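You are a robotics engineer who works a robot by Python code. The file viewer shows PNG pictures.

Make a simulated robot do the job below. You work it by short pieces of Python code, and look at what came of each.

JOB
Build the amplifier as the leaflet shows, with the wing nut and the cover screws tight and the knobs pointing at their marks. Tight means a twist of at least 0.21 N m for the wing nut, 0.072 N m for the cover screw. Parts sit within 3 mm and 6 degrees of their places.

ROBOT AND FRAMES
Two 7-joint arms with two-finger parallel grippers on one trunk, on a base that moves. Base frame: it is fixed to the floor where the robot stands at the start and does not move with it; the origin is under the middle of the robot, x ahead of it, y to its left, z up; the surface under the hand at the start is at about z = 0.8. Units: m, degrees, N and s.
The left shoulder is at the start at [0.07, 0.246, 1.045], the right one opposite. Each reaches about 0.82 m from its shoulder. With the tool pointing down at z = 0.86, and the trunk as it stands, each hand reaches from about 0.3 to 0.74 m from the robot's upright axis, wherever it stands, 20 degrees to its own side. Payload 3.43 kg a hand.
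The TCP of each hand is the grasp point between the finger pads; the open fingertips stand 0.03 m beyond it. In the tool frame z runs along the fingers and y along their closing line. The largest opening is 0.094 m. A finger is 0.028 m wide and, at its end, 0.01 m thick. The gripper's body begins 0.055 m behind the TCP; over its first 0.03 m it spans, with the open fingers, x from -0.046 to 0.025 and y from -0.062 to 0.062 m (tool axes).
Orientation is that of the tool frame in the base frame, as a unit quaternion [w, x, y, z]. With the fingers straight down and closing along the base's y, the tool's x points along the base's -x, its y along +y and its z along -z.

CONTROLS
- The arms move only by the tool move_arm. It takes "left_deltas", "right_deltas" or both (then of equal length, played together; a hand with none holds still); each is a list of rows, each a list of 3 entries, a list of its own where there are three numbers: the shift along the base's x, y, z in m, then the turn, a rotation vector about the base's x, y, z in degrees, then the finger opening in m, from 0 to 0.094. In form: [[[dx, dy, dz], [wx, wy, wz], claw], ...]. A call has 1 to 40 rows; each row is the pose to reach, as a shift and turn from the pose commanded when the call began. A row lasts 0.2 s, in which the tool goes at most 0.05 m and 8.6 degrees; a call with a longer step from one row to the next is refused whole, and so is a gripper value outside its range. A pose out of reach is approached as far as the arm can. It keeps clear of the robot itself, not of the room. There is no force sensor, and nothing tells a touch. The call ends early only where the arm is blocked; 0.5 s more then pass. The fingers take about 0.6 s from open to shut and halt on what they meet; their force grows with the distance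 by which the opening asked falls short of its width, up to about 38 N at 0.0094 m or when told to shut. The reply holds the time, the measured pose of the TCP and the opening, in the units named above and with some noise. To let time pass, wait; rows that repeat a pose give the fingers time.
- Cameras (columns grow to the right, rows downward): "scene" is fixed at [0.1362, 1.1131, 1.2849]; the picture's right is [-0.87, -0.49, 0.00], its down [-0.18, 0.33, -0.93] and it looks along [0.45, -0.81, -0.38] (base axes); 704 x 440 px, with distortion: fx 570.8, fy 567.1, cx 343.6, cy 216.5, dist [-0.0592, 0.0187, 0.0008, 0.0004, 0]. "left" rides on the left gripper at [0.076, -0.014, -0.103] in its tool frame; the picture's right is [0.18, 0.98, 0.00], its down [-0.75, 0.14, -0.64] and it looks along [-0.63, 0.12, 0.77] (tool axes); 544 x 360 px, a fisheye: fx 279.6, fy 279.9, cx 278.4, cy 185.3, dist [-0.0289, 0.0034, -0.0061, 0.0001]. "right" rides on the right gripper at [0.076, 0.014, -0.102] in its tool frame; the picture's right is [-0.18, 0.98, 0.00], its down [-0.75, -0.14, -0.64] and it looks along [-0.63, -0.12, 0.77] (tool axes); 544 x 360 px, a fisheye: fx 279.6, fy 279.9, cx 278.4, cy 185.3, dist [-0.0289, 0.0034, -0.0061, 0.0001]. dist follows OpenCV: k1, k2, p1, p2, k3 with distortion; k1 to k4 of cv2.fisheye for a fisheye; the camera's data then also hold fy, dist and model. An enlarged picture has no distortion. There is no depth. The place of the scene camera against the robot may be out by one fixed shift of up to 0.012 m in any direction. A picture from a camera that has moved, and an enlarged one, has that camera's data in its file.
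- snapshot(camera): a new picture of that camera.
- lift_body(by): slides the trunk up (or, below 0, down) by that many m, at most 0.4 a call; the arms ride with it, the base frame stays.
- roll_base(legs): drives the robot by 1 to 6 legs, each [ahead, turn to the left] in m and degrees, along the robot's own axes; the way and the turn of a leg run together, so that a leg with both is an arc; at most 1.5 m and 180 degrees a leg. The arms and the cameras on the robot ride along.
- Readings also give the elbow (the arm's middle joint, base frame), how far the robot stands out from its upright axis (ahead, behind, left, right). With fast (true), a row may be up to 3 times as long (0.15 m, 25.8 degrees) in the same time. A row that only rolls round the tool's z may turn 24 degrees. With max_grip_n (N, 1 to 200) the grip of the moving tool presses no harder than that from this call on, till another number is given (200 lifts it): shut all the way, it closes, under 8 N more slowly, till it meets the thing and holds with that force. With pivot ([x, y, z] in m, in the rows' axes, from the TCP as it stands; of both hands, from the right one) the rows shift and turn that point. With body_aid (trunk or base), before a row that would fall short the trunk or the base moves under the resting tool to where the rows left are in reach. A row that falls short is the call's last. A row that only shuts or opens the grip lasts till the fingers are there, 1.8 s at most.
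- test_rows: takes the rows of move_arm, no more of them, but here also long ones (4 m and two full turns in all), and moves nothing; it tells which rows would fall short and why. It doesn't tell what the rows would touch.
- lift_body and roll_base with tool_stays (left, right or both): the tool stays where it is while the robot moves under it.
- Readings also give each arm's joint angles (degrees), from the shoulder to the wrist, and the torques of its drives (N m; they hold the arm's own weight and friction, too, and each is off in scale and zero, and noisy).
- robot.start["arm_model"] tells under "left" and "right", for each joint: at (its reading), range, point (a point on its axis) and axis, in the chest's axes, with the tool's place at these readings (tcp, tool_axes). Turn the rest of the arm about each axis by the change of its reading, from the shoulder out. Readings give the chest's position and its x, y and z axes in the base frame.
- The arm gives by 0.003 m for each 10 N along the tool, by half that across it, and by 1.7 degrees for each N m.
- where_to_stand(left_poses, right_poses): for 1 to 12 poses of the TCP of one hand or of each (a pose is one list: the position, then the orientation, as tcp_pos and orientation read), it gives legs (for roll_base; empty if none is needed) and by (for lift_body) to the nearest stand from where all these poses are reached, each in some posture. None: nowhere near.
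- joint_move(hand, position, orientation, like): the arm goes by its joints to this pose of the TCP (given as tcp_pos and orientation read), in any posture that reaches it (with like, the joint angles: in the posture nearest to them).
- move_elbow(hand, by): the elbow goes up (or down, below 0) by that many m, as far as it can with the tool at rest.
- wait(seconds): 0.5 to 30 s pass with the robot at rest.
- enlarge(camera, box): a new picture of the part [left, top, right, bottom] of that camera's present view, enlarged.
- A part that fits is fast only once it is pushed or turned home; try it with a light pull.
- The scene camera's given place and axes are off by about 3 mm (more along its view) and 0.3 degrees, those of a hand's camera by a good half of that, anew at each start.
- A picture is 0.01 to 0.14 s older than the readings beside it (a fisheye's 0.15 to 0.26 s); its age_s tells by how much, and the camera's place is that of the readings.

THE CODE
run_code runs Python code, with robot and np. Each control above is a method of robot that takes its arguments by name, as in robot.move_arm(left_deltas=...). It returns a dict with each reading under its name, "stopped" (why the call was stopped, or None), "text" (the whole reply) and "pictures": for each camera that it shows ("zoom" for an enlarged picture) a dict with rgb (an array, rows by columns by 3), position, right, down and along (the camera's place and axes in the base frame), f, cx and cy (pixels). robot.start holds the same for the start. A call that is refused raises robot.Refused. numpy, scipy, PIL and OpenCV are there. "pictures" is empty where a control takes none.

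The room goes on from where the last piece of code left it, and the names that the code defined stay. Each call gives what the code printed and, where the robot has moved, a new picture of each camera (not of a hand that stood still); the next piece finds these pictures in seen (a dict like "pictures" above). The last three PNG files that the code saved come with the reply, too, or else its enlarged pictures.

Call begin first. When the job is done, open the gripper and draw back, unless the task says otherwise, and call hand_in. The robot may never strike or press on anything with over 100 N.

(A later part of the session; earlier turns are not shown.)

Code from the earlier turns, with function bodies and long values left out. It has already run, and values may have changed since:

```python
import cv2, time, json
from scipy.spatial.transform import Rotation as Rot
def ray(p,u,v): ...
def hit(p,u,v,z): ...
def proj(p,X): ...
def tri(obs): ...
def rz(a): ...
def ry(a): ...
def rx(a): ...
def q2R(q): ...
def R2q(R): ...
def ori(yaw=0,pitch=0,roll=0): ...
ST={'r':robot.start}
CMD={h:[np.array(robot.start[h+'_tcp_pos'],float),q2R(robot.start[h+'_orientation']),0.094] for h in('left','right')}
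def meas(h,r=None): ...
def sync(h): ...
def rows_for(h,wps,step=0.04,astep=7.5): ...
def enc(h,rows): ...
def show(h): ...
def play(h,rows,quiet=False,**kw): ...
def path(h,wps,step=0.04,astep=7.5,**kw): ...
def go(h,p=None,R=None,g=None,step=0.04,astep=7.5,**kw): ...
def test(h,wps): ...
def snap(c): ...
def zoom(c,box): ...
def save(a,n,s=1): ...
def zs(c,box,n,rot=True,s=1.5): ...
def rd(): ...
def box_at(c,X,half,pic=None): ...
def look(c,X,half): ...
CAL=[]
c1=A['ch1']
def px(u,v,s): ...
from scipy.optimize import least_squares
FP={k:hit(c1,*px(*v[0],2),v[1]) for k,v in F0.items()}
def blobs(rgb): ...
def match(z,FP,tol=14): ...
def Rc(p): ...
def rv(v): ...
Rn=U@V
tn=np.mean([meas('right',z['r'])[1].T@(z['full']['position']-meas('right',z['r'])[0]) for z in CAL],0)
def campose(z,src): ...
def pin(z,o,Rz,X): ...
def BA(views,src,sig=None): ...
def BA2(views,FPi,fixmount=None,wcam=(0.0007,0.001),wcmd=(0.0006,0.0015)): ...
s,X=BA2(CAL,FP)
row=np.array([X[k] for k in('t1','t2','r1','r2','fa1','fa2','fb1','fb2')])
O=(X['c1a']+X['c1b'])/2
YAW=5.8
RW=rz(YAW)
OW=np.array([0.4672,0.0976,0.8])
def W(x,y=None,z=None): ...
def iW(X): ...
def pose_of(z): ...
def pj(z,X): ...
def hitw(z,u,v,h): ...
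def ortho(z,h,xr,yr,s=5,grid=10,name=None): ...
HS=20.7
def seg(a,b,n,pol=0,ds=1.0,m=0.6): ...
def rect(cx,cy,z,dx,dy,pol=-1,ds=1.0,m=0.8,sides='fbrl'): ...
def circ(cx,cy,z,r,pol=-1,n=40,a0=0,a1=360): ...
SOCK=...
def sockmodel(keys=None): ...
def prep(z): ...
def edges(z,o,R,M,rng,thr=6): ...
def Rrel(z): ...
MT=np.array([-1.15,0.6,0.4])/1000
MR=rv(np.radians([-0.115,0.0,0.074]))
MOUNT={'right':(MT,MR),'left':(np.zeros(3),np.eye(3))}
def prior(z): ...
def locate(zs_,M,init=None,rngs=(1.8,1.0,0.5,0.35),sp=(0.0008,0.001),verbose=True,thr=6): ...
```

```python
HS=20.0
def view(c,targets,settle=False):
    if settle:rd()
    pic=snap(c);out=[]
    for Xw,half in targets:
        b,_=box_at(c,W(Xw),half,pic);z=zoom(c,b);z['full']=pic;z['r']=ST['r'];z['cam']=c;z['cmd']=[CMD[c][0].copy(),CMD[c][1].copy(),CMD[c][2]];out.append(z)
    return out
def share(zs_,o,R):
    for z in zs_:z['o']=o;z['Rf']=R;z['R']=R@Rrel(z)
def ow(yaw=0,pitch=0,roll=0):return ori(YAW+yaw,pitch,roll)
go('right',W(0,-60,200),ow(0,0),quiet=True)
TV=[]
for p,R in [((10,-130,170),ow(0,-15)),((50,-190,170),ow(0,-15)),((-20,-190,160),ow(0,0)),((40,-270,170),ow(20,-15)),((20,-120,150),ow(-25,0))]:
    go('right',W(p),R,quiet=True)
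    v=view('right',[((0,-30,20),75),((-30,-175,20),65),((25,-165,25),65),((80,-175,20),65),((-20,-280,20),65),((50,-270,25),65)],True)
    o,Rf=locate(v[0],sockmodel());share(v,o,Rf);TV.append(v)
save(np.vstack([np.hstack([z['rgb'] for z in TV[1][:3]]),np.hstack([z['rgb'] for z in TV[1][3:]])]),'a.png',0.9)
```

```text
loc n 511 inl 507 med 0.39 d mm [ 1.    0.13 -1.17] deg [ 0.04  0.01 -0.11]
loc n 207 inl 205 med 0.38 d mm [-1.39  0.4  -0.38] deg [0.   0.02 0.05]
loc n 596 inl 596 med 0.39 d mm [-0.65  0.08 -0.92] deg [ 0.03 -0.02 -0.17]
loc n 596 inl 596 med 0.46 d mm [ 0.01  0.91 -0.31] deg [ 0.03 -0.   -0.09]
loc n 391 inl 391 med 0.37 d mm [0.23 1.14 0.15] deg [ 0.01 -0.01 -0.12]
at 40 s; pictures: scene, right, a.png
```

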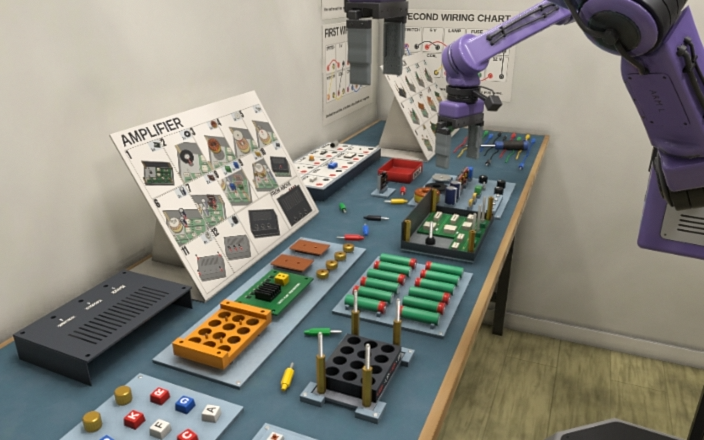

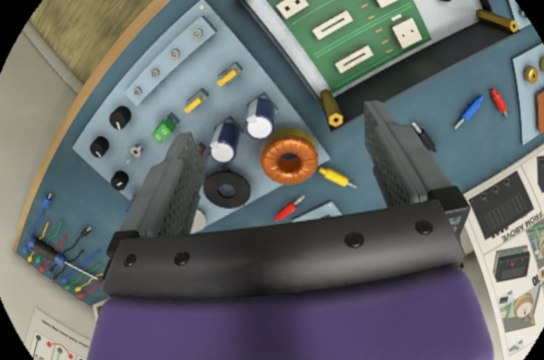

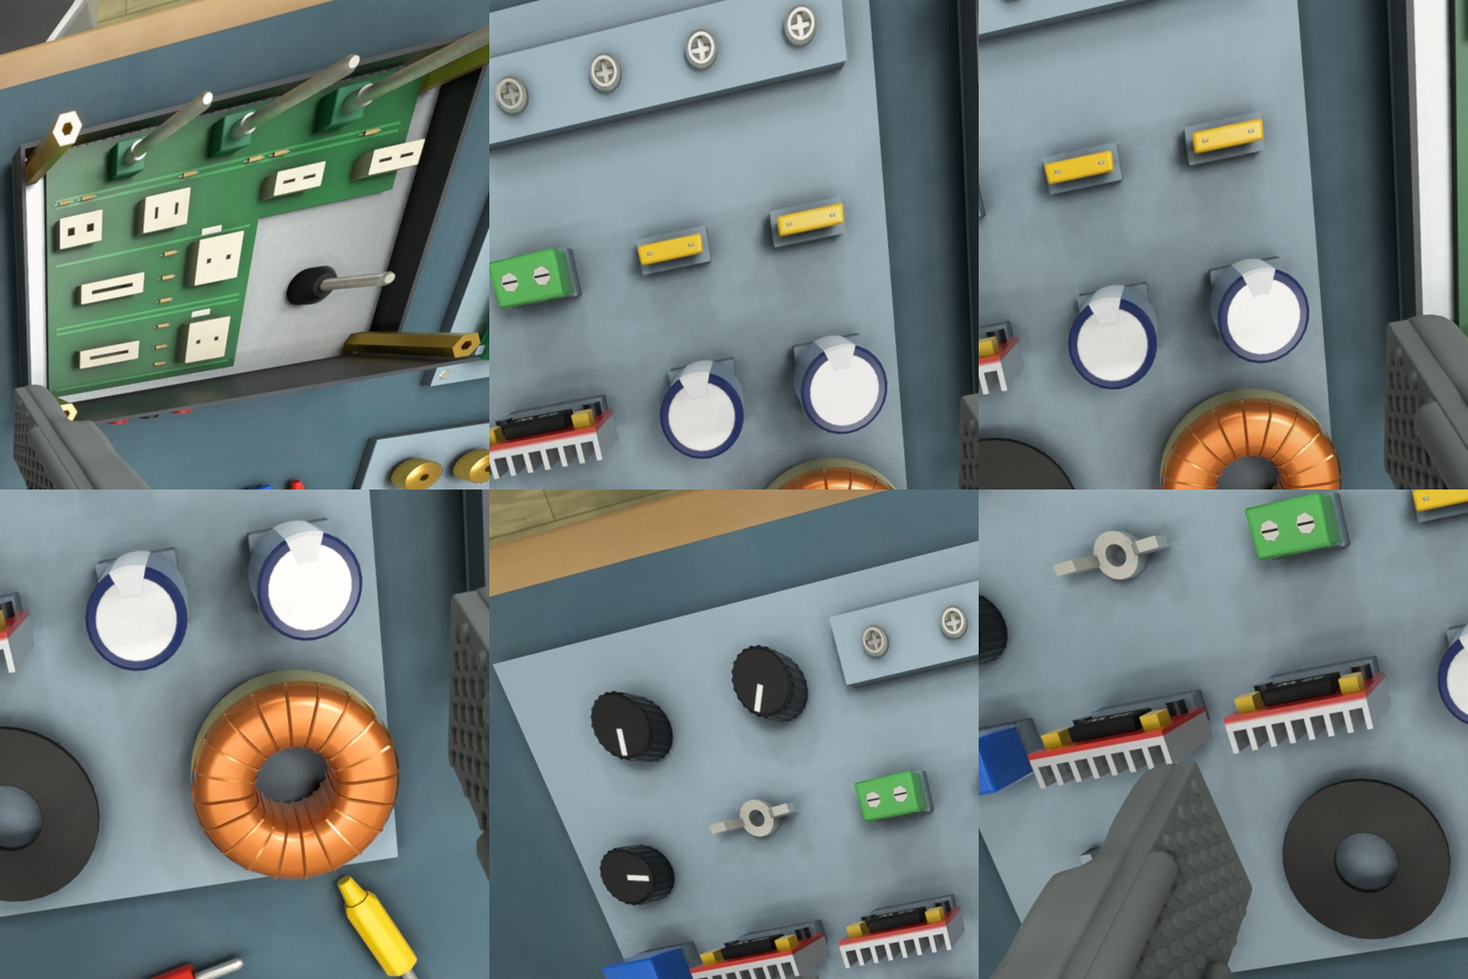

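```python
def mosaic(v,h,xr,yr,s=4,grid=10,name=None):
    xs=np.arange(xr[0],xr[1],1/s);ys=np.arange(yr[0],yr[1],1/s)
    G=W(np.stack([*np.meshgrid(xs,ys,indexing='ij'),np.full((len(xs),len(ys)),h)],-1))
    z=v[0];f=dict(z['full']);o,Rf=z['o'],z['Rf'];f.update(position=o,right=Rf[:,0],down=Rf[:,1],along=Rf[:,2])
    uv=proj(f,G.reshape(-1,3)).reshape(len(xs),len(ys),2).astype(np.float32)
    a=cv2.remap(f['rgb'],uv[...,0],uv[...,1],cv2.INTER_CUBIC)
    for z in sorted(v,key=lambda z:z['f']):
        uv=pj(z,G).astype(np.float32);H,Wd=z['rgb'].shape[:2];m=(uv[...,0]>1)&(uv[...,0]<Wd-2)&(uv[...,1]>1)&(uv[...,1]<H-2)
        a[m]=cv2.remap(z['rgb'],uv[...,0],uv[...,1],cv2.INTER_CUBIC)[m]
    if grid:
        b=a.copy()
        for x in range(int(np.ceil(xr[0]/grid)*grid),int(xr[1]),grid):
            r=int(round((x-xr[0])*s));cv2.line(b,(0,r),(b.shape[1],r),(255,0,255),1)
        for y in range(int(np.ceil(yr[0]/grid)*grid),int(yr[1]),grid):
            c=int(round((y-yr[0])*s));cv2.line(b,(c,0),(c,b.shape[0]),(255,0,255),1)
        a=(0.7*a+0.3*b).astype(np.uint8)
        for x in range(int(np.ceil(xr[0]/grid)*grid),int(xr[1]),grid):cv2.putText(a,str(x),(2,int((x-xr[0])*s)-2),0,0.38,(255,255,0),1)
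        for y in range(int(np.ceil(yr[0]/grid)*grid),int(yr[1]),grid):cv2.putText(a,str(y),(int((y-yr[0])*s)+1,12),0,0.33,(255,255,0),1)
    if name:save(a,name)
    return a
mosaic(TV[2],20,(-80,140),(-370,-110),4,name='a.png');mosaic(TV[3],20,(-80,140),(-370,-110),4,name='b.png')
print(iW(TV[2][0]['o']),iW(TV[3][0]['o']))
```

```text
[ -98.2858 -176.6997  264.4522] [  -7.3807 -270.6569  289.4325]
at 40 s; pictures: a.png, b.png
```

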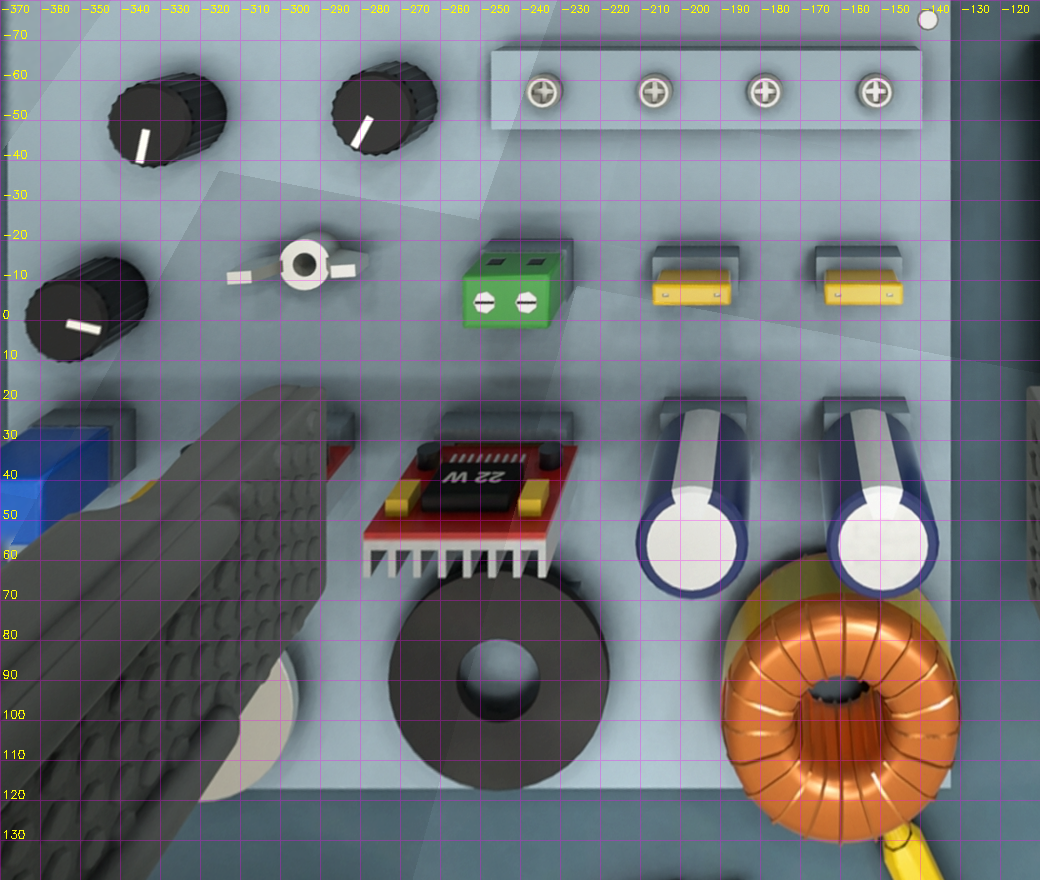

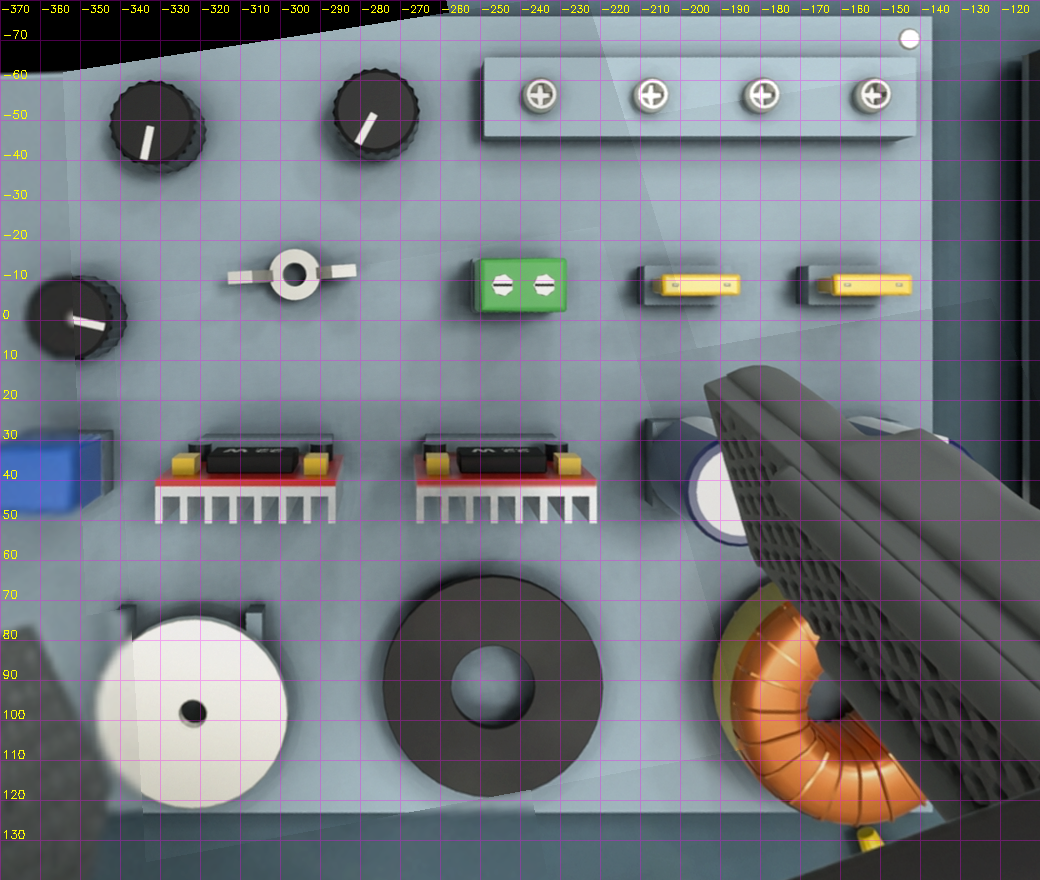

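```python
def tri2(pairs):
    A_=np.zeros((3,3));b=np.zeros(3)
    for o,p in pairs:
        d=np.array(p,float)-o;d/=np.linalg.norm(d);M=np.eye(3)-np.outer(d,d);A_+=M;b+=M@o
    return np.linalg.solve(A_,b)
oa,ob=iW(TV[2][0]['o']),iW(TV[3][0]['o'])
def om(c,r):return [-80+r/4,-370+c/4,20]
R_={}
for n,a,b in [('s1',(876,91),(873,95)),('s2',(765,91),(762,95)),('s3',(654,91),(651,95)),('s4',(543,91),(540,95)),('k1',(372,114),(375,111)),('k2',(149,124),(151,122)),('k3',(66,320),(68,317)),('wn',(305,264),(294,274)),('wing',(239,277),(240,277)),('term',(505,302),(523,285)),('f1',(864,294),(872,285)),('f2',(691,294),(701,285)),('cap2',(692,545),(740,492)),('pad',(498,680),(493,686)),('mod',(454,537),(506,482)),('blk',(492,50),(484,58)),('pin',(928,19),(909,39))]:
    R_[n]=tri2([(oa,om(*a)),(ob,om(*b))]);print(n,R_[n].round(1))
mosaic(TV[1],40,(-80,140),(-390,-130),4,name='a.png');print(iW(TV[1][0]['o']))
```

```text
s1 [ -56.8 -150.7   17.4]
s2 [ -56.8 -178.7   17.5]
s3 [ -56.8 -206.7   17.5]
s4 [ -56.8 -234.7   17.6]
k1 [ -51.9 -276.2   22. ]
k2 [ -49.3 -331.9   21.3]
k3 [  -0.7 -352.4   21.6]
wn [ -11.6 -297.2   12.9]
wing [ -10.8 -310.    20.3]
term [  -8.7 -240.6   31.2]
f1 [  -8.7 -154.6   25.8]
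f2 [  -8.8 -196.6   26.4]
cap2 [  37.4 -194.5   49.8]
pad [  92.8 -246.5   16.5]
mod [  35.1 -246.5   50.6]
blk [ -66.8 -248.6   14.4]
pin [ -73.8 -135.6    4.9]
[  -0.9404 -176.7207  290.0659]
at 40 s; pictures: a.png
```

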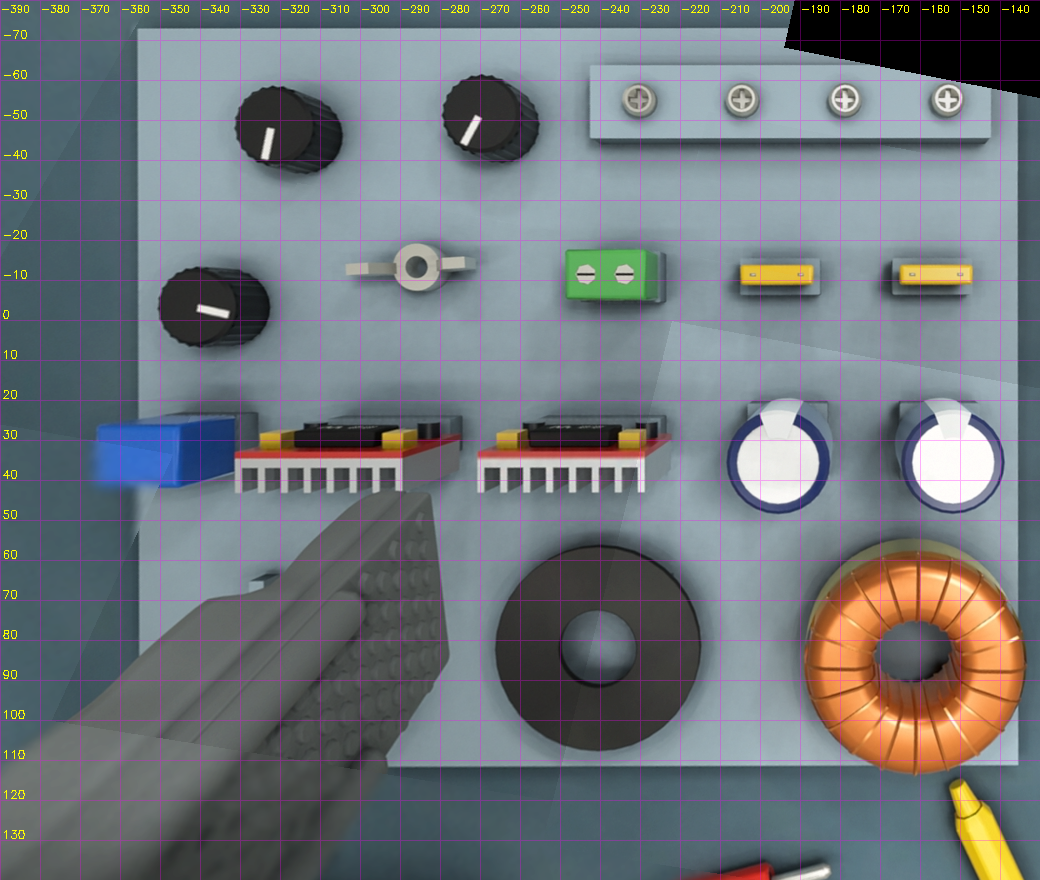

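```python
def rotM(M,cx,cy,a):
    M=M.copy();R=rz(a);M[:,:3]=(M[:,:3]-[cx,cy,0])@R.T+[cx,cy,0];M[:,3:6]=M[:,3:6]@R.T;M[:,6:9]=M[:,6:9]@R.T;return M
class Ob:
    def __init__(s,f,p,sig):s.f=f;s.p=np.array(p,float);s.p0=s.p.copy();s.sig=np.array(sig,float)
    def M(s,p=None):return s.f(s.p if p is None else p)
def oC(p,pol,n=48,a0=0,a1=360,sig=(3,3,3,1)):return Ob(lambda q:circ(q[0],q[1],q[2],q[3],pol,n,a0,a1),p,sig)
def oR(p,pol,sides='fbrl',ds=1.,sig=(3,3,3,1,1,1),m=0.8):
    dx0,dy0=p[3],p[4];base=rect(0,0,0,dx0,dy0,pol,ds,m,sides)
    def f(q):
        M=base.copy();M[:,0]=M[:,0]*q[3]/dx0+q[0];M[:,1]=M[:,1]*q[4]/dy0+q[1];M[:,2]=q[2];return rotM(M,q[0],q[1],q[5])
    return Ob(f,p,sig)
def oRing(p,pol,sig=(3,3,3,1,1)):return Ob(lambda q:np.vstack([circ(q[0],q[1],q[2],q[3],pol,72),circ(q[0],q[1],q[2],q[4],-pol,36)]),p,sig)
def oFix(M):return Ob(lambda q:M,[],[])
def jfit(views,obs,rngs=(2,1.2,0.7,0.4),freecam=True,sp=(0.0008,0.001),thr=6,verbose=True):
    names=list(obs);off={};n=0
    for k in names:off[k]=n;n+=len(obs[k].p)
    nv=len(views);N=n+(6*nv if freecam else 0)
    for rg in rngs:
        D=[]
        for j,v in enumerate(views):
            for z in v:
                o,R=pose_of(z)
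                for k in names:
                    M=obs[k].M();c=W(M[:,:3])
                    if ((c-o)@R[:,2]).min()<0.02:continue
                    uv=pin(z,o,R,c);H,Wd=z['rgb'].shape[:2]
                    if not((uv[:,0]>0)&(uv[:,0]<Wd)&(uv[:,1]>0)&(uv[:,1]<H)).any():continue
                    rng=max(2.0,rg/1000*z['f']/np.median(np.linalg.norm(c-o,axis=1)));Q,nn,ok=edges(z,o,R,M,rng,thr)
                    if ok.sum()>=3:D.append((j,z,k,Q[ok],nn[ok],ok,max(0.4,rng/6)))
        for it in range(4):
            Hh=np.zeros((N,N));gg=np.zeros(N);st={k:[] for k in names}
            for j,z,k,Q,nn,ok,sg in D:
                ob=obs[k];o,R=pose_of(z);f=lambda p,o,R:((pin(z,o,R,W(ob.M(p)[ok,:3]))-Q)*nn).sum(1)
                r=f(ob.p,o,R);J=[];idx=[];st[k].append(r/sg)
                for i in range(len(ob.p)):
                    p=ob.p.copy();p[i]+=.01;J.append((f(p,o,R)-r)/.01);idx.append(off[k]+i)
                if freecam:
                    for i in range(6):
                        e=np.zeros(6);e[i]=1e-5;J.append((f(ob.p,o+e[:3],rv(e[3:])@R)-r)/1e-2);idx.append(n+6*j+i)
                if not J:continue
                J=np.array(J).T;w=1/sg**2/(1+(r/sg)**2)**1.5
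                Hh[np.ix_(idx,idx)]+=J.T@(J*w[:,None]);gg[idx]+=J.T@(w*r)
            for k in names:
                ob=obs[k]
                for i in range(len(ob.p)):Hh[off[k]+i,off[k]+i]+=1/ob.sig[i]**2;gg[off[k]+i]+=(ob.p[i]-ob.p0[i])/ob.sig[i]**2
            if freecam:
                for j,v in enumerate(views):
                    o0,R0_=prior(v[0]);e=np.r_[v[0]['o']-o0,Rot.from_matrix(v[0]['Rf']@R0_.T).as_rotvec()]*1e3
                    for i in range(6):w=1/(sp[i//3]*1e3)**2;Hh[n+6*j+i,n+6*j+i]+=w;gg[n+6*j+i]+=w*e[i]
            dx=-np.linalg.solve(Hh,gg)
            for k in names:obs[k].p+=dx[off[k]:off[k]+len(obs[k].p)]
            if freecam:
                for j,v in enumerate(views):
                    e=dx[n+6*j:][:6]/1e3;share(v,v[0]['o']+e[:3],rv(e[3:])@v[0]['Rf'])
    if verbose:
        for k in names:
            r=np.concatenate(st[k]) if st[k] else np.array([9.]);print(k,obs[k].p.round(2),'n',len(r),'inl',int((abs(r)<1.5).sum()))
        if freecam:
            for v in views:
                o0,R0_=prior(v[0]);print('  cam d',((v[0]['o']-o0)*1e3).round(2),np.degrees(Rot.from_matrix(v[0]['Rf']@R0_.T).as_rotvec()).round(2))
def draw(z,Ms,name=None,s=2,col=(255,0,0),a=None):
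    if a is None:a=cv2.resize(z['rgb'],None,fx=s,fy=s,interpolation=cv2.INTER_CUBIC)
    for M in Ms:
        for u,v in pj(z,W(M[:,:3])):
            if abs(u)<3000 and abs(v)<3000:cv2.circle(a,(int(round((u+.5)*s-.5)),int(round((v+.5)*s-.5))),1,col,-1)
    if name:save(a,name)
    return a
OB={'sock':oFix(sockmodel())}
OB['tray']=oR([25.2,-255.1,4.5,210.7,251.6,0],-1,ds=2.,sig=(3,3,2,3,3,.5))
OB['blk']=oR([-56.8,-192.7,14.4,20,112,0],-1,ds=2.)
for i in range(4):OB['s%d'%(i+1)]=oC([-56.8,-150.7-28*i,17.5,3.5],-1,24)
OB['cap1']=oC([37.4,-152.5,49.8,10],-1,40,-150,150);OB['cap2']=oC([37.4,-194.5,49.8,10],-1,40,-150,150)
OB['pad']=oRing([92.8,-246.5,16.5,28,10.5],1)
OB['disc']=oRing([99,-322.5,16,24,3.3],-1)
OB['wn']=oRing([-11.6,-297.2,12.9,6.5,3],-1)
OB['f1']=oR([-8.7,-154.6,26,5,19,0],-1);OB['f2']=oR([-8.7,-196.6,26,5,19,0],-1)
OB['term']=oR([-8.7,-240.6,31,12.5,20,0],0)
for i,k in enumerate(('k1','k2','k3')):OB[k]=oC([*R_[k][:2],21.6,10],1,48)
# one more view over the far right corner of the tray
go('right',W(70,-330,170),ow(0,-15),quiet=True)
v=view('right',[((-20,-290,20),65),((50,-270,25),65),((70,-330,25),60),((20,-180,25),65)],True);share(v,*prior(v[0]));TV.append(v)
go('right',W(10,-330,150),ow(0,0),quiet=True)
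v=view('right',[((-20,-290,20),65),((50,-270,25),65),((70,-330,25),60),((20,-180,25),65)],True);share(v,*prior(v[0]));TV.append(v)
jfit(TV,OB)
draw(TV[5][2],[o.M() for o in OB.values()],'a.png');draw(TV[2][2],[o.M() for o in OB.values()],'b.png');
```

```text
sock [] n 2847 inl 2815
tray [  25.03 -254.66    5.14  209.79  249.7     0.02] n 2602 inl 2554
blk [ -56.86 -193.05   15.07   20.04  111.32    0.01] n 1112 inl 1112
s1 [ -56.88 -150.86   19.13    3.62] n 195 inl 187
s2 [ -56.87 -178.81   19.11    3.62] n 219 inl 208
s3 [ -56.86 -206.74   19.09    3.61] n 224 inl 208
s4 [ -56.85 -234.68   19.1     3.62] n 238 inl 229
cap1 [  36.99 -152.83   50.15    9.79] n 391 inl 359
cap2 [  37.   -194.75   50.17    9.79] n 516 inl 486
pad [  92.94 -246.71   15.75   28.01   10.35] n 627 inl 465
disc [  99.61 -322.62   15.89   23.82    3.48] n 539 inl 477
wn [ -11.7  -297.11   13.16    6.51    2.98] n 1195 inl 1142
f1 [  -8.93 -154.86   26.44    4.82   18.78   -0.3 ] n 500 inl 393
f2 [  -8.92 -196.72   26.47    4.84   18.76   -0.05] n 629 inl 518
term [  -8.97 -240.63   31.     12.76   20.54    0.08] n 1102 inl 824
k1 [ -52.22 -276.08   20.54   10.72] n 233 inl 164
k2 [ -49.17 -331.73   21.11   10.36] n 219 inl 147
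k3 [  -0.69 -352.44   20.92   10.49] n 241 inl 139
  cam d [ 0.76 -0.19 -1.44] [ 0.12 -0.05 -0.1 ]
  cam d [-1.57  0.11 -1.07] [ 0.11 -0.06 -0.01]
  cam d [-0.75 -0.25 -1.15] [ 0.09 -0.04 -0.18]
  cam d [ 0.09  0.5  -0.69] [ 0.11  0.04 -0.1 ]
  cam d [ 0.29  0.63 -0.06] [ 0.13 -0.   -0.09]
  cam d [ 0.18  0.4  -0.83] [ 0.15  0.08 -0.13]
  cam d [ 0.1   0.27 -1.23] [ 0.06 -0.05 -0.05]
at 44 s; pictures: scene, right, a.png, b.png
```

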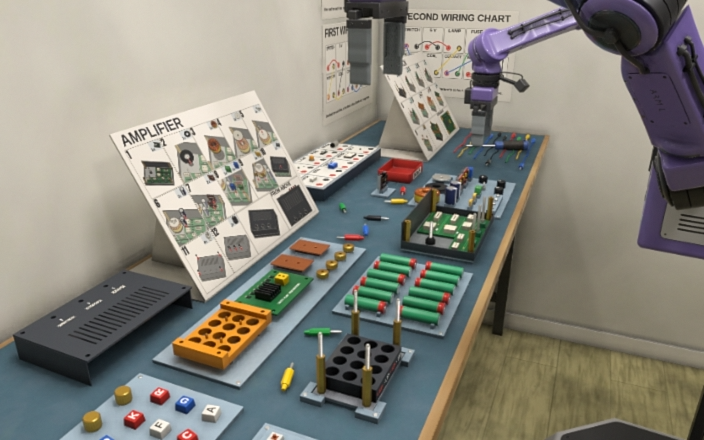

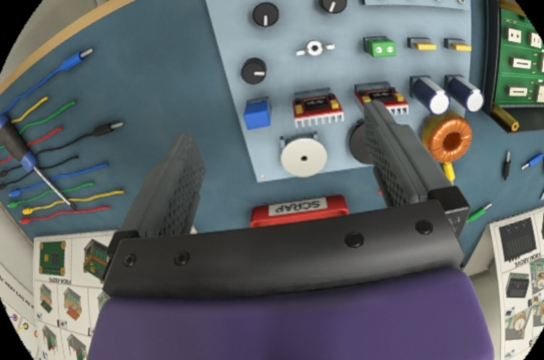

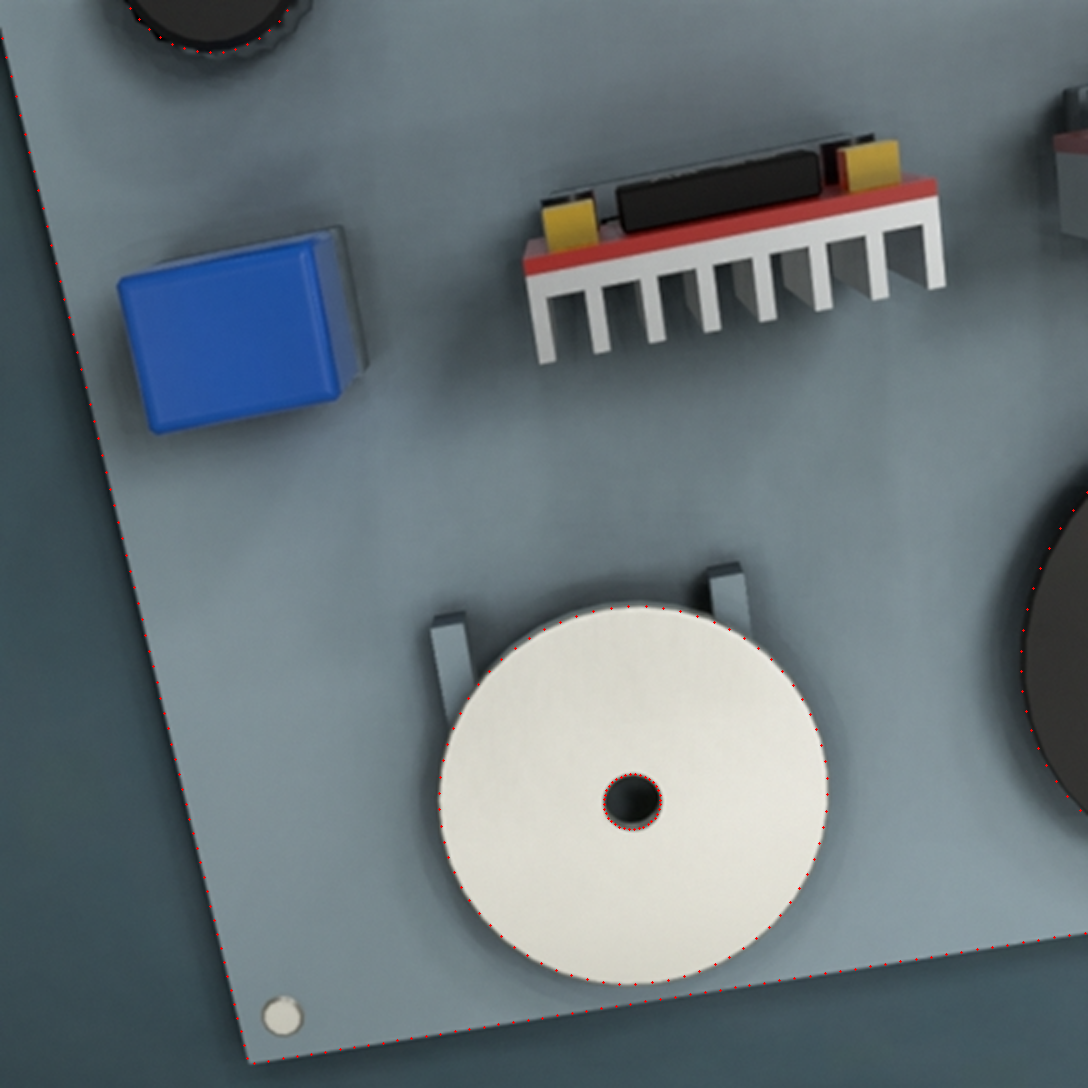

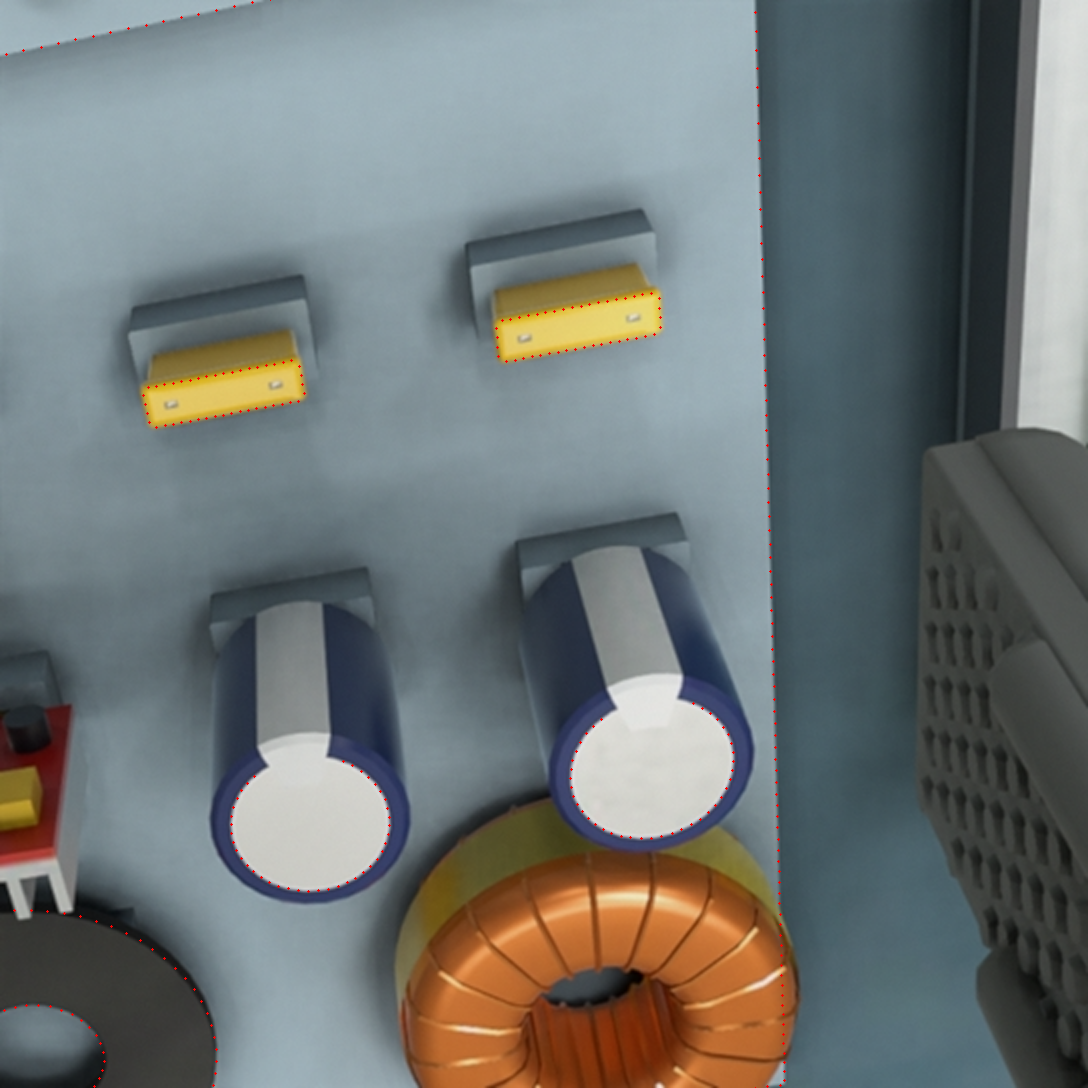

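```python
for z in CAL:z['cam']='right';locate(z,sockmodel(),verbose=False)
def triw(obs):
    return tri2([(iW(z['o']),hitw(z,u,v,20)) for z,u,v in obs])
def cal(i,u,v):
    return (CAL[i],*px(u-(i%4)*380.8,v-(i//4)*380.8,.7))
P_={}
for n,ob in {'bolt':[cal(0,323,190),cal(2,1100,256),cal(4,286,666),cal(5,706,508),cal(1,672,256)],
 'shR':[cal(0,113,90),cal(1,498,179),cal(2,883,183),cal(4,187,495),cal(6,878,526)],
 'shM':[cal(0,217,68),cal(1,599,161),cal(2,981,163),cal(4,280,540),cal(6,972,508)],
 'shL':[cal(0,331,41),cal(1,707,138),cal(2,1084,141),cal(4,359,577),cal(6,1078,486)],
 'soFR':[cal(0,28,91),cal(1,411,174),cal(2,808,177),cal(4,98,427),cal(5,413,609),cal(7,1171,521)],
 'soFL':[cal(3,1505,113),(TV[1][0],*px(0,0,1))][:1]+[(dict(c1,o=c1['position'],R=Rc(c1)),*px(1009,380,2))],
 'soBR':[cal(0,103,284),cal(1,459,335),cal(3,1259,312),cal(5,552,709),cal(6,857,714),cal(7,1257,675)],
 'soBL':[cal(1,721,297),cal(4,303,720),(TV[1][0],*px(466,345,.9))]}.items():
    P_[n]=triw(ob);print(n,P_[n].round(1))
OC={'sock':OB['sock']}
def oHex(p,pol,n=3):
    def f(q):
        V=[[q[0]+q[3]*np.cos(np.radians(q[4]+60*i)),q[1]+q[3]*np.sin(np.radians(q[4]+60*i)),q[2]] for i in range(7)];V=np.array(V);o=[]
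        for i in range(6):
            t=V[i+1]-V[i];nn=(V[i+1]+V[i])/2-[q[0],q[1],q[2]]
            for s_ in np.linspace(.25,.75,n):o.append(np.r_[V[i]+t*s_,t/np.linalg.norm(t),nn/np.linalg.norm(nn),pol])
        return np.array(o)
    return Ob(f,p,(3,3,3,1,5))
for k in('soFR','soBR','soBL'):OC[k]=oHex([*P_[k],5.8,90],-1,5)
OC['soFL']=oHex([-61,95,62,5.8,90],-1,5)
for k in('shR','shM','shL'):OC[k]=oC([*P_[k],1.8],-1,16)
OC['bolt']=oC([*P_['bolt'],1.7],-1,16)
jfit([[z] for z in CAL]+[[v[0]] for v in TV[:5]],OC,freecam=False)
draw(CAL[3],[o.M() for o in OC.values()],'a.png')
mosaic(TV[5],45,(10,140),(-380,-130),4,name='b.png');mosaic(TV[6],45,(10,140),(-380,-130),4,name='c.png');print(iW(TV[5][0]['o']),iW(TV[6][0]['o']))
```

```text
bolt [23.8 59.4 52.8]
shR [-55.1 -49.4  79.3]
shM [-54.8  -0.1  79.6]
shL [-55.2  49.9  78.4]
soFR [-60.8 -96.3  59.6]
soFL [-64.   92.9  69.6]
soBR [ 61.5 -96.   60.6]
soBL [57.5 93.  63.8]
sock [] n 6896 inl 6870
soFR [-60.87 -95.93  61.05   6.08  90.09] n 320 inl 320
soBR [ 61.07 -95.92  60.88   6.16  89.94] n 272 inl 251
soBL [57.96 93.51 63.2   5.99 88.74] n 110 inl 38
soFL [-61.18  95.44  62.21   6.07  90.05] n 30 inl 30
shR [-54.85 -49.96  77.55   1.68] n 176 inl 168
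shM [-54.87   0.01  77.52   1.69] n 176 inl 172
shL [-54.87  49.98  77.52   1.67] n 128 inl 127
bolt [23.95 59.97 51.95  2.01] n 131 inl 125
[  22.0284 -318.4684  287.018 ] [ -65.8322 -318.712   253.0494]
at 44 s; pictures: a.png, b.png, c.png
```

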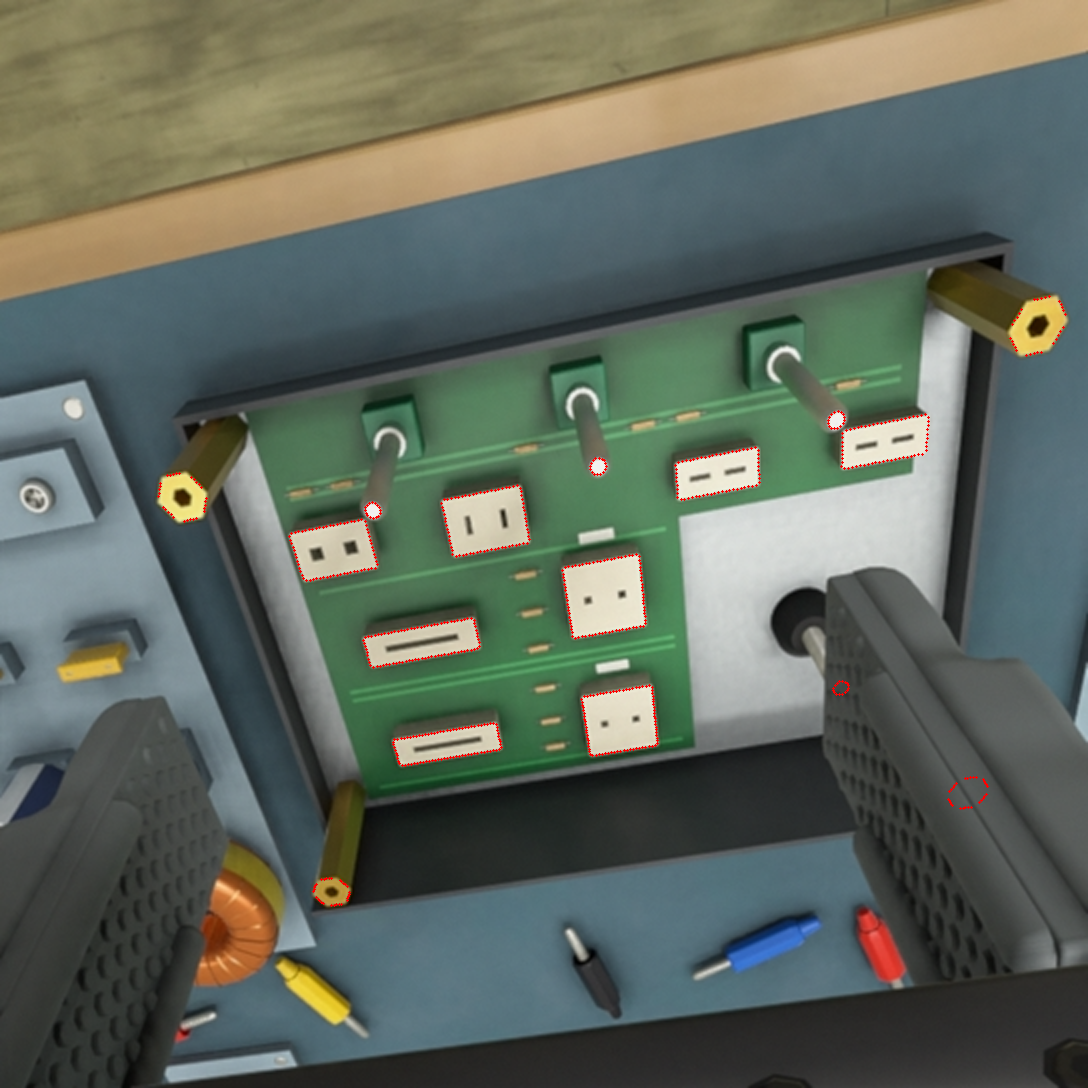

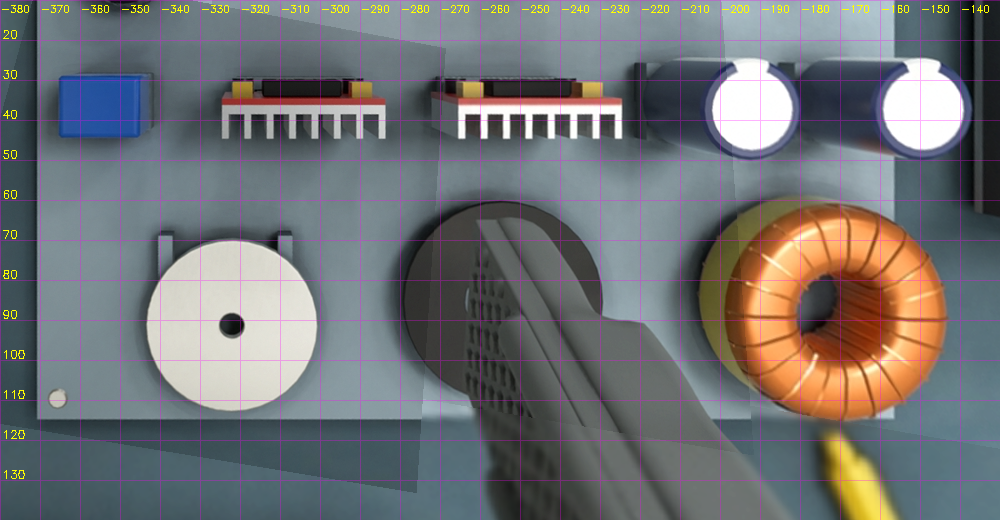

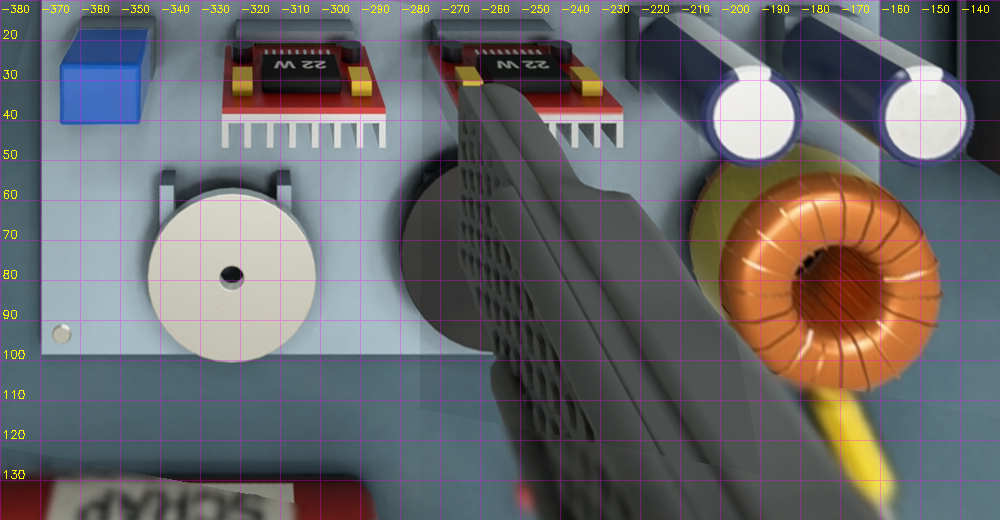

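```python
def modM(q):
    # q: x of heat sink front, y, ztop, yaw
    x,y,z=q[:3];o=[seg([x,y-20,z],[x,y+20,z],[-1,0,0],-1)]
    for i in range(8):
        yc=y-19.2+i*38.4/7
        o+=[seg([x+3,yc-.8,z],[x+8,yc-.8,z],[0,-1,0],-1,1.5),seg([x+3,yc+.8,z],[x+8,yc+.8,z],[0,1,0],-1,1.5),seg([x+8,yc-.8,z],[x+8,yc+.8,z],[1,0,0],-1,m=.8)]
    return rotM(np.vstack(o),x,y,q[3])
O2={'m1':Ob(modM,[36,-246.5,50,0],(2,2,2,1)),'m2':Ob(modM,[36,-304.5,50,0],(2,2,2,1)),'rel':oR([36.8,-356,39,15,20,0],0)}
jfit(TV,O2,freecam=False,rngs=(1.2,.7,.4,.3))
o5,o6,o1=iW(TV[5][0]['o']),iW(TV[6][0]['o']),iW(TV[1][0]['o'])
print('toroid top',tri2([(o5,[10+317/4,-380+838/4,45]),(o6,[10+289/4,-380+838/4,45]),(o1,[-80+661/4,-390+915/4,40])]))
OB.update(O2)
go('right',W(0,-330,200),ow(0,0),quiet=True)
FT=[]
for g in (0.094,0.05,0.02,0.0):
    go('right',g=g,quiet=True);rd();show('right');pic=snap('right');o,R=prior({'full':pic});Rt=R@MR.T@Rn.T
    p=CMD['right'][0];zz=[]
    for sg in(-1,1):
        b,_=box_at('right',p+CMD['right'][1]@[0,sg*g/2,0.018],46,pic);z=zoom('right',b);z['full']=pic;z['r']=ST['r'];zz.append(z)
    FT.append(zz)
save(np.vstack([np.hstack([f[0]['rgb'] for f in FT[:3]]),np.hstack([f[1]['rgb'] for f in FT[:2]]+[FT[3][0]['rgb']])]),'a.png')
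```

```text
m1 [  35.82 -246.64   49.99    0.03] n 985 inl 901
m2 [  35.79 -304.54   50.1     0.  ] n 983 inl 902
rel [  36.93 -356.24   38.23   15.8    20.86   -0.07] n 428 inl 305
toroid top [  91.4769 -160.8944   30.2665]
right t 45.8 p [ 0.4998 -0.2338  0.9996] err mm [-0.7 -3.1 -0.4] aerr [-0.01  0.23  0.04] gap 0.0939 q [151.4, 33.4, 32.2, 98.2, -16.7, -90.2, 53.3]
right t 46.9 p [ 0.4999 -0.2338  0.9994] err mm [-0.6 -3.1 -0.6] aerr [-0.01  0.23  0.04] gap 0.0505 q [151.3, 33.4, 32.2, 98.2, -16.7, -90.1, 53.3]
right t 48.0 p [ 0.5002 -0.2334  1.0015] err mm [-0.3 -2.7  1.5] aerr [-0.13  0.22  0.04] gap 0.0207 q [151.4, 33.3, 32.2, 98.1, -16.5, -90.3, 53.3]
right t 49.1 p [ 0.5003 -0.2334  1.0014] err mm [-0.2 -2.7  1.4] aerr [-0.13  0.22  0.04] gap 0.0 q [151.4, 33.3, 32.2, 98.1, -16.5, -90.3, 53.3]
at 49 s; pictures: scene, right, a.png
```

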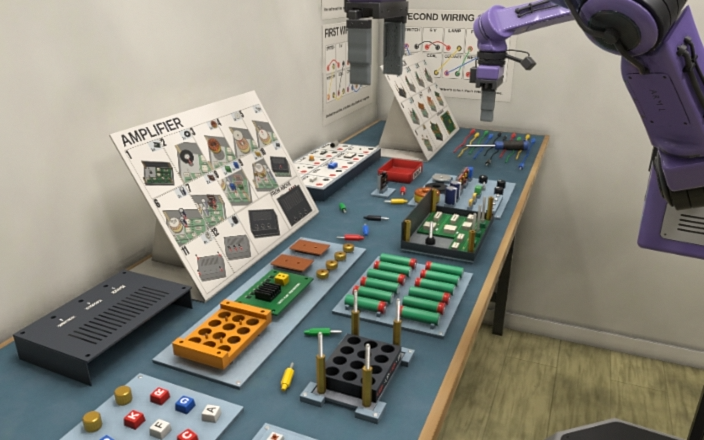

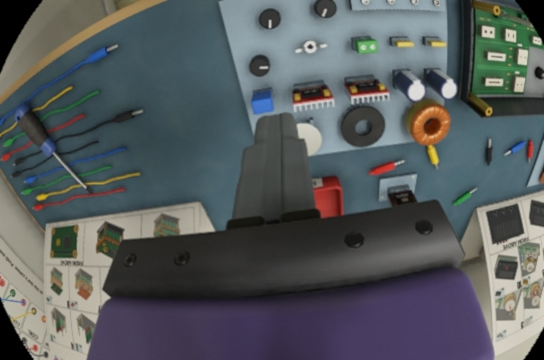

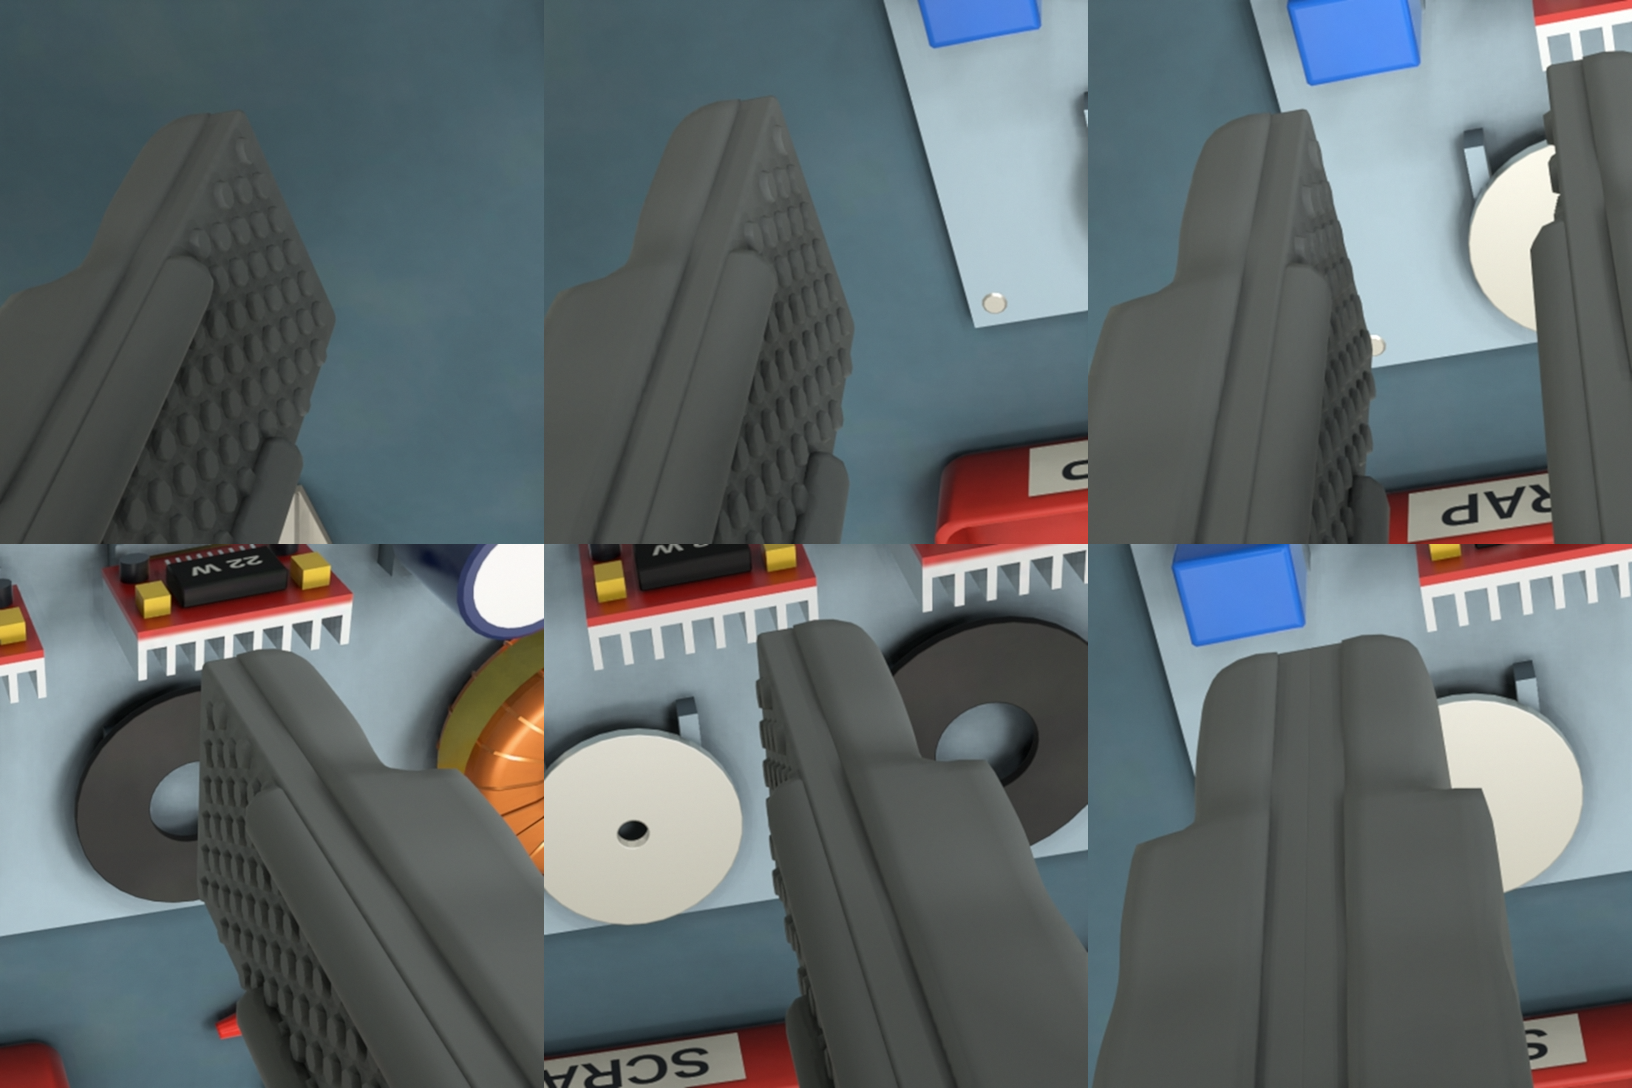

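```python
ALLV=[[z] for z in CAL]+TV
def mountfit(views,verbose=True):
    def res(x):
        out=[]
        for v in views:
            z=v[0];o=OW+x[6:9]+rv(x[9:12])@(z['o']-OW);R=rv(x[9:12])@z['Rf']
            for src,w in(('cam',(0.0007,0.0008)),('tcp',(0.001,0.003))):
                o2,R2=campose(z,src);o2=o2+R2@x[:3];R2=R2@rv(x[3:6])
                out+=list((o-o2)/w[0])+list(Rot.from_matrix(R@R2.T).as_rotvec()/w[1])
        return np.r_[out,x[:3]/.0015,x[3:6]/.003]
    s=least_squares(res,np.zeros(12),x_scale=1e-3);C=np.sqrt(np.diag(np.linalg.inv(s.jac.T@s.jac)))
    print('mount mm',s.x[:3]*1e3,'+-',C[:3]*1e3,'deg',np.degrees(s.x[3:6]),'\n frame mm',s.x[6:9]*1e3,'deg',np.degrees(s.x[9:]),'rms',np.sqrt(np.mean(s.fun**2)));return s.x
x=mountfit(ALLV)
Rm_=Rn@rv(x[3:6]);tm_=tn+Rn@x[:3];print(tm_)
def rayt(z,u,v):
    d=Rm_@Rrel(z)@np.array([(u-z['cx'])/z['f'],(v-z['cy'])/z['f'],1]);return d/np.linalg.norm(d)
def fing(obs):
    def res(q):
        return np.concatenate([np.cross(d,np.array([q[0],q[1]+sg*(g/2+q[3]),q[2]])-tm_*1e3) for d,sg,g in obs])
    s=least_squares(res,[14,0,30,0]);print(s.x.round(2),abs(s.fun).max().round(2))
fing([(rayt(FT[0][0],240,112),-1,93.9),(rayt(FT[0][1],203,118),1,93.9),(rayt(FT[1][0],230,97),-1,50.5),(rayt(FT[1][1],213,90),1,50.5),(rayt(FT[2][0],219,110),-1,20.7),(rayt(FT[2][0],460,66),1,20.7)])
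fing([(rayt(FT[0][0],335,320),-1,93.9),(rayt(FT[0][1],198,351),1,93.9),(rayt(FT[1][0],309,325),-1,50.5)])
d=rayt(FT[3][0],222,104);print(tm_*1e3+d*(30-tm_[2]*1e3)/d[2])
```

```text
mount mm [-1.2343  1.1272 -0.2021] +- [0.5396 0.6497 0.7528] deg [-0.1499 -0.0039  0.0839] 
 frame mm [ 0.2213 -0.3397  0.9519] deg [-0.0765 -0.0389  0.0662] rms 0.8298194447826704
[ 0.0746  0.0132 -0.1036]
[12.43 -0.3  28.69  0.71] 0.25
[-14.81  -0.32  28.44   0.56] 0.48
[11.9588 -0.4395 30.    ]
at 49 s; pictures: none, as the robot has not moved
```

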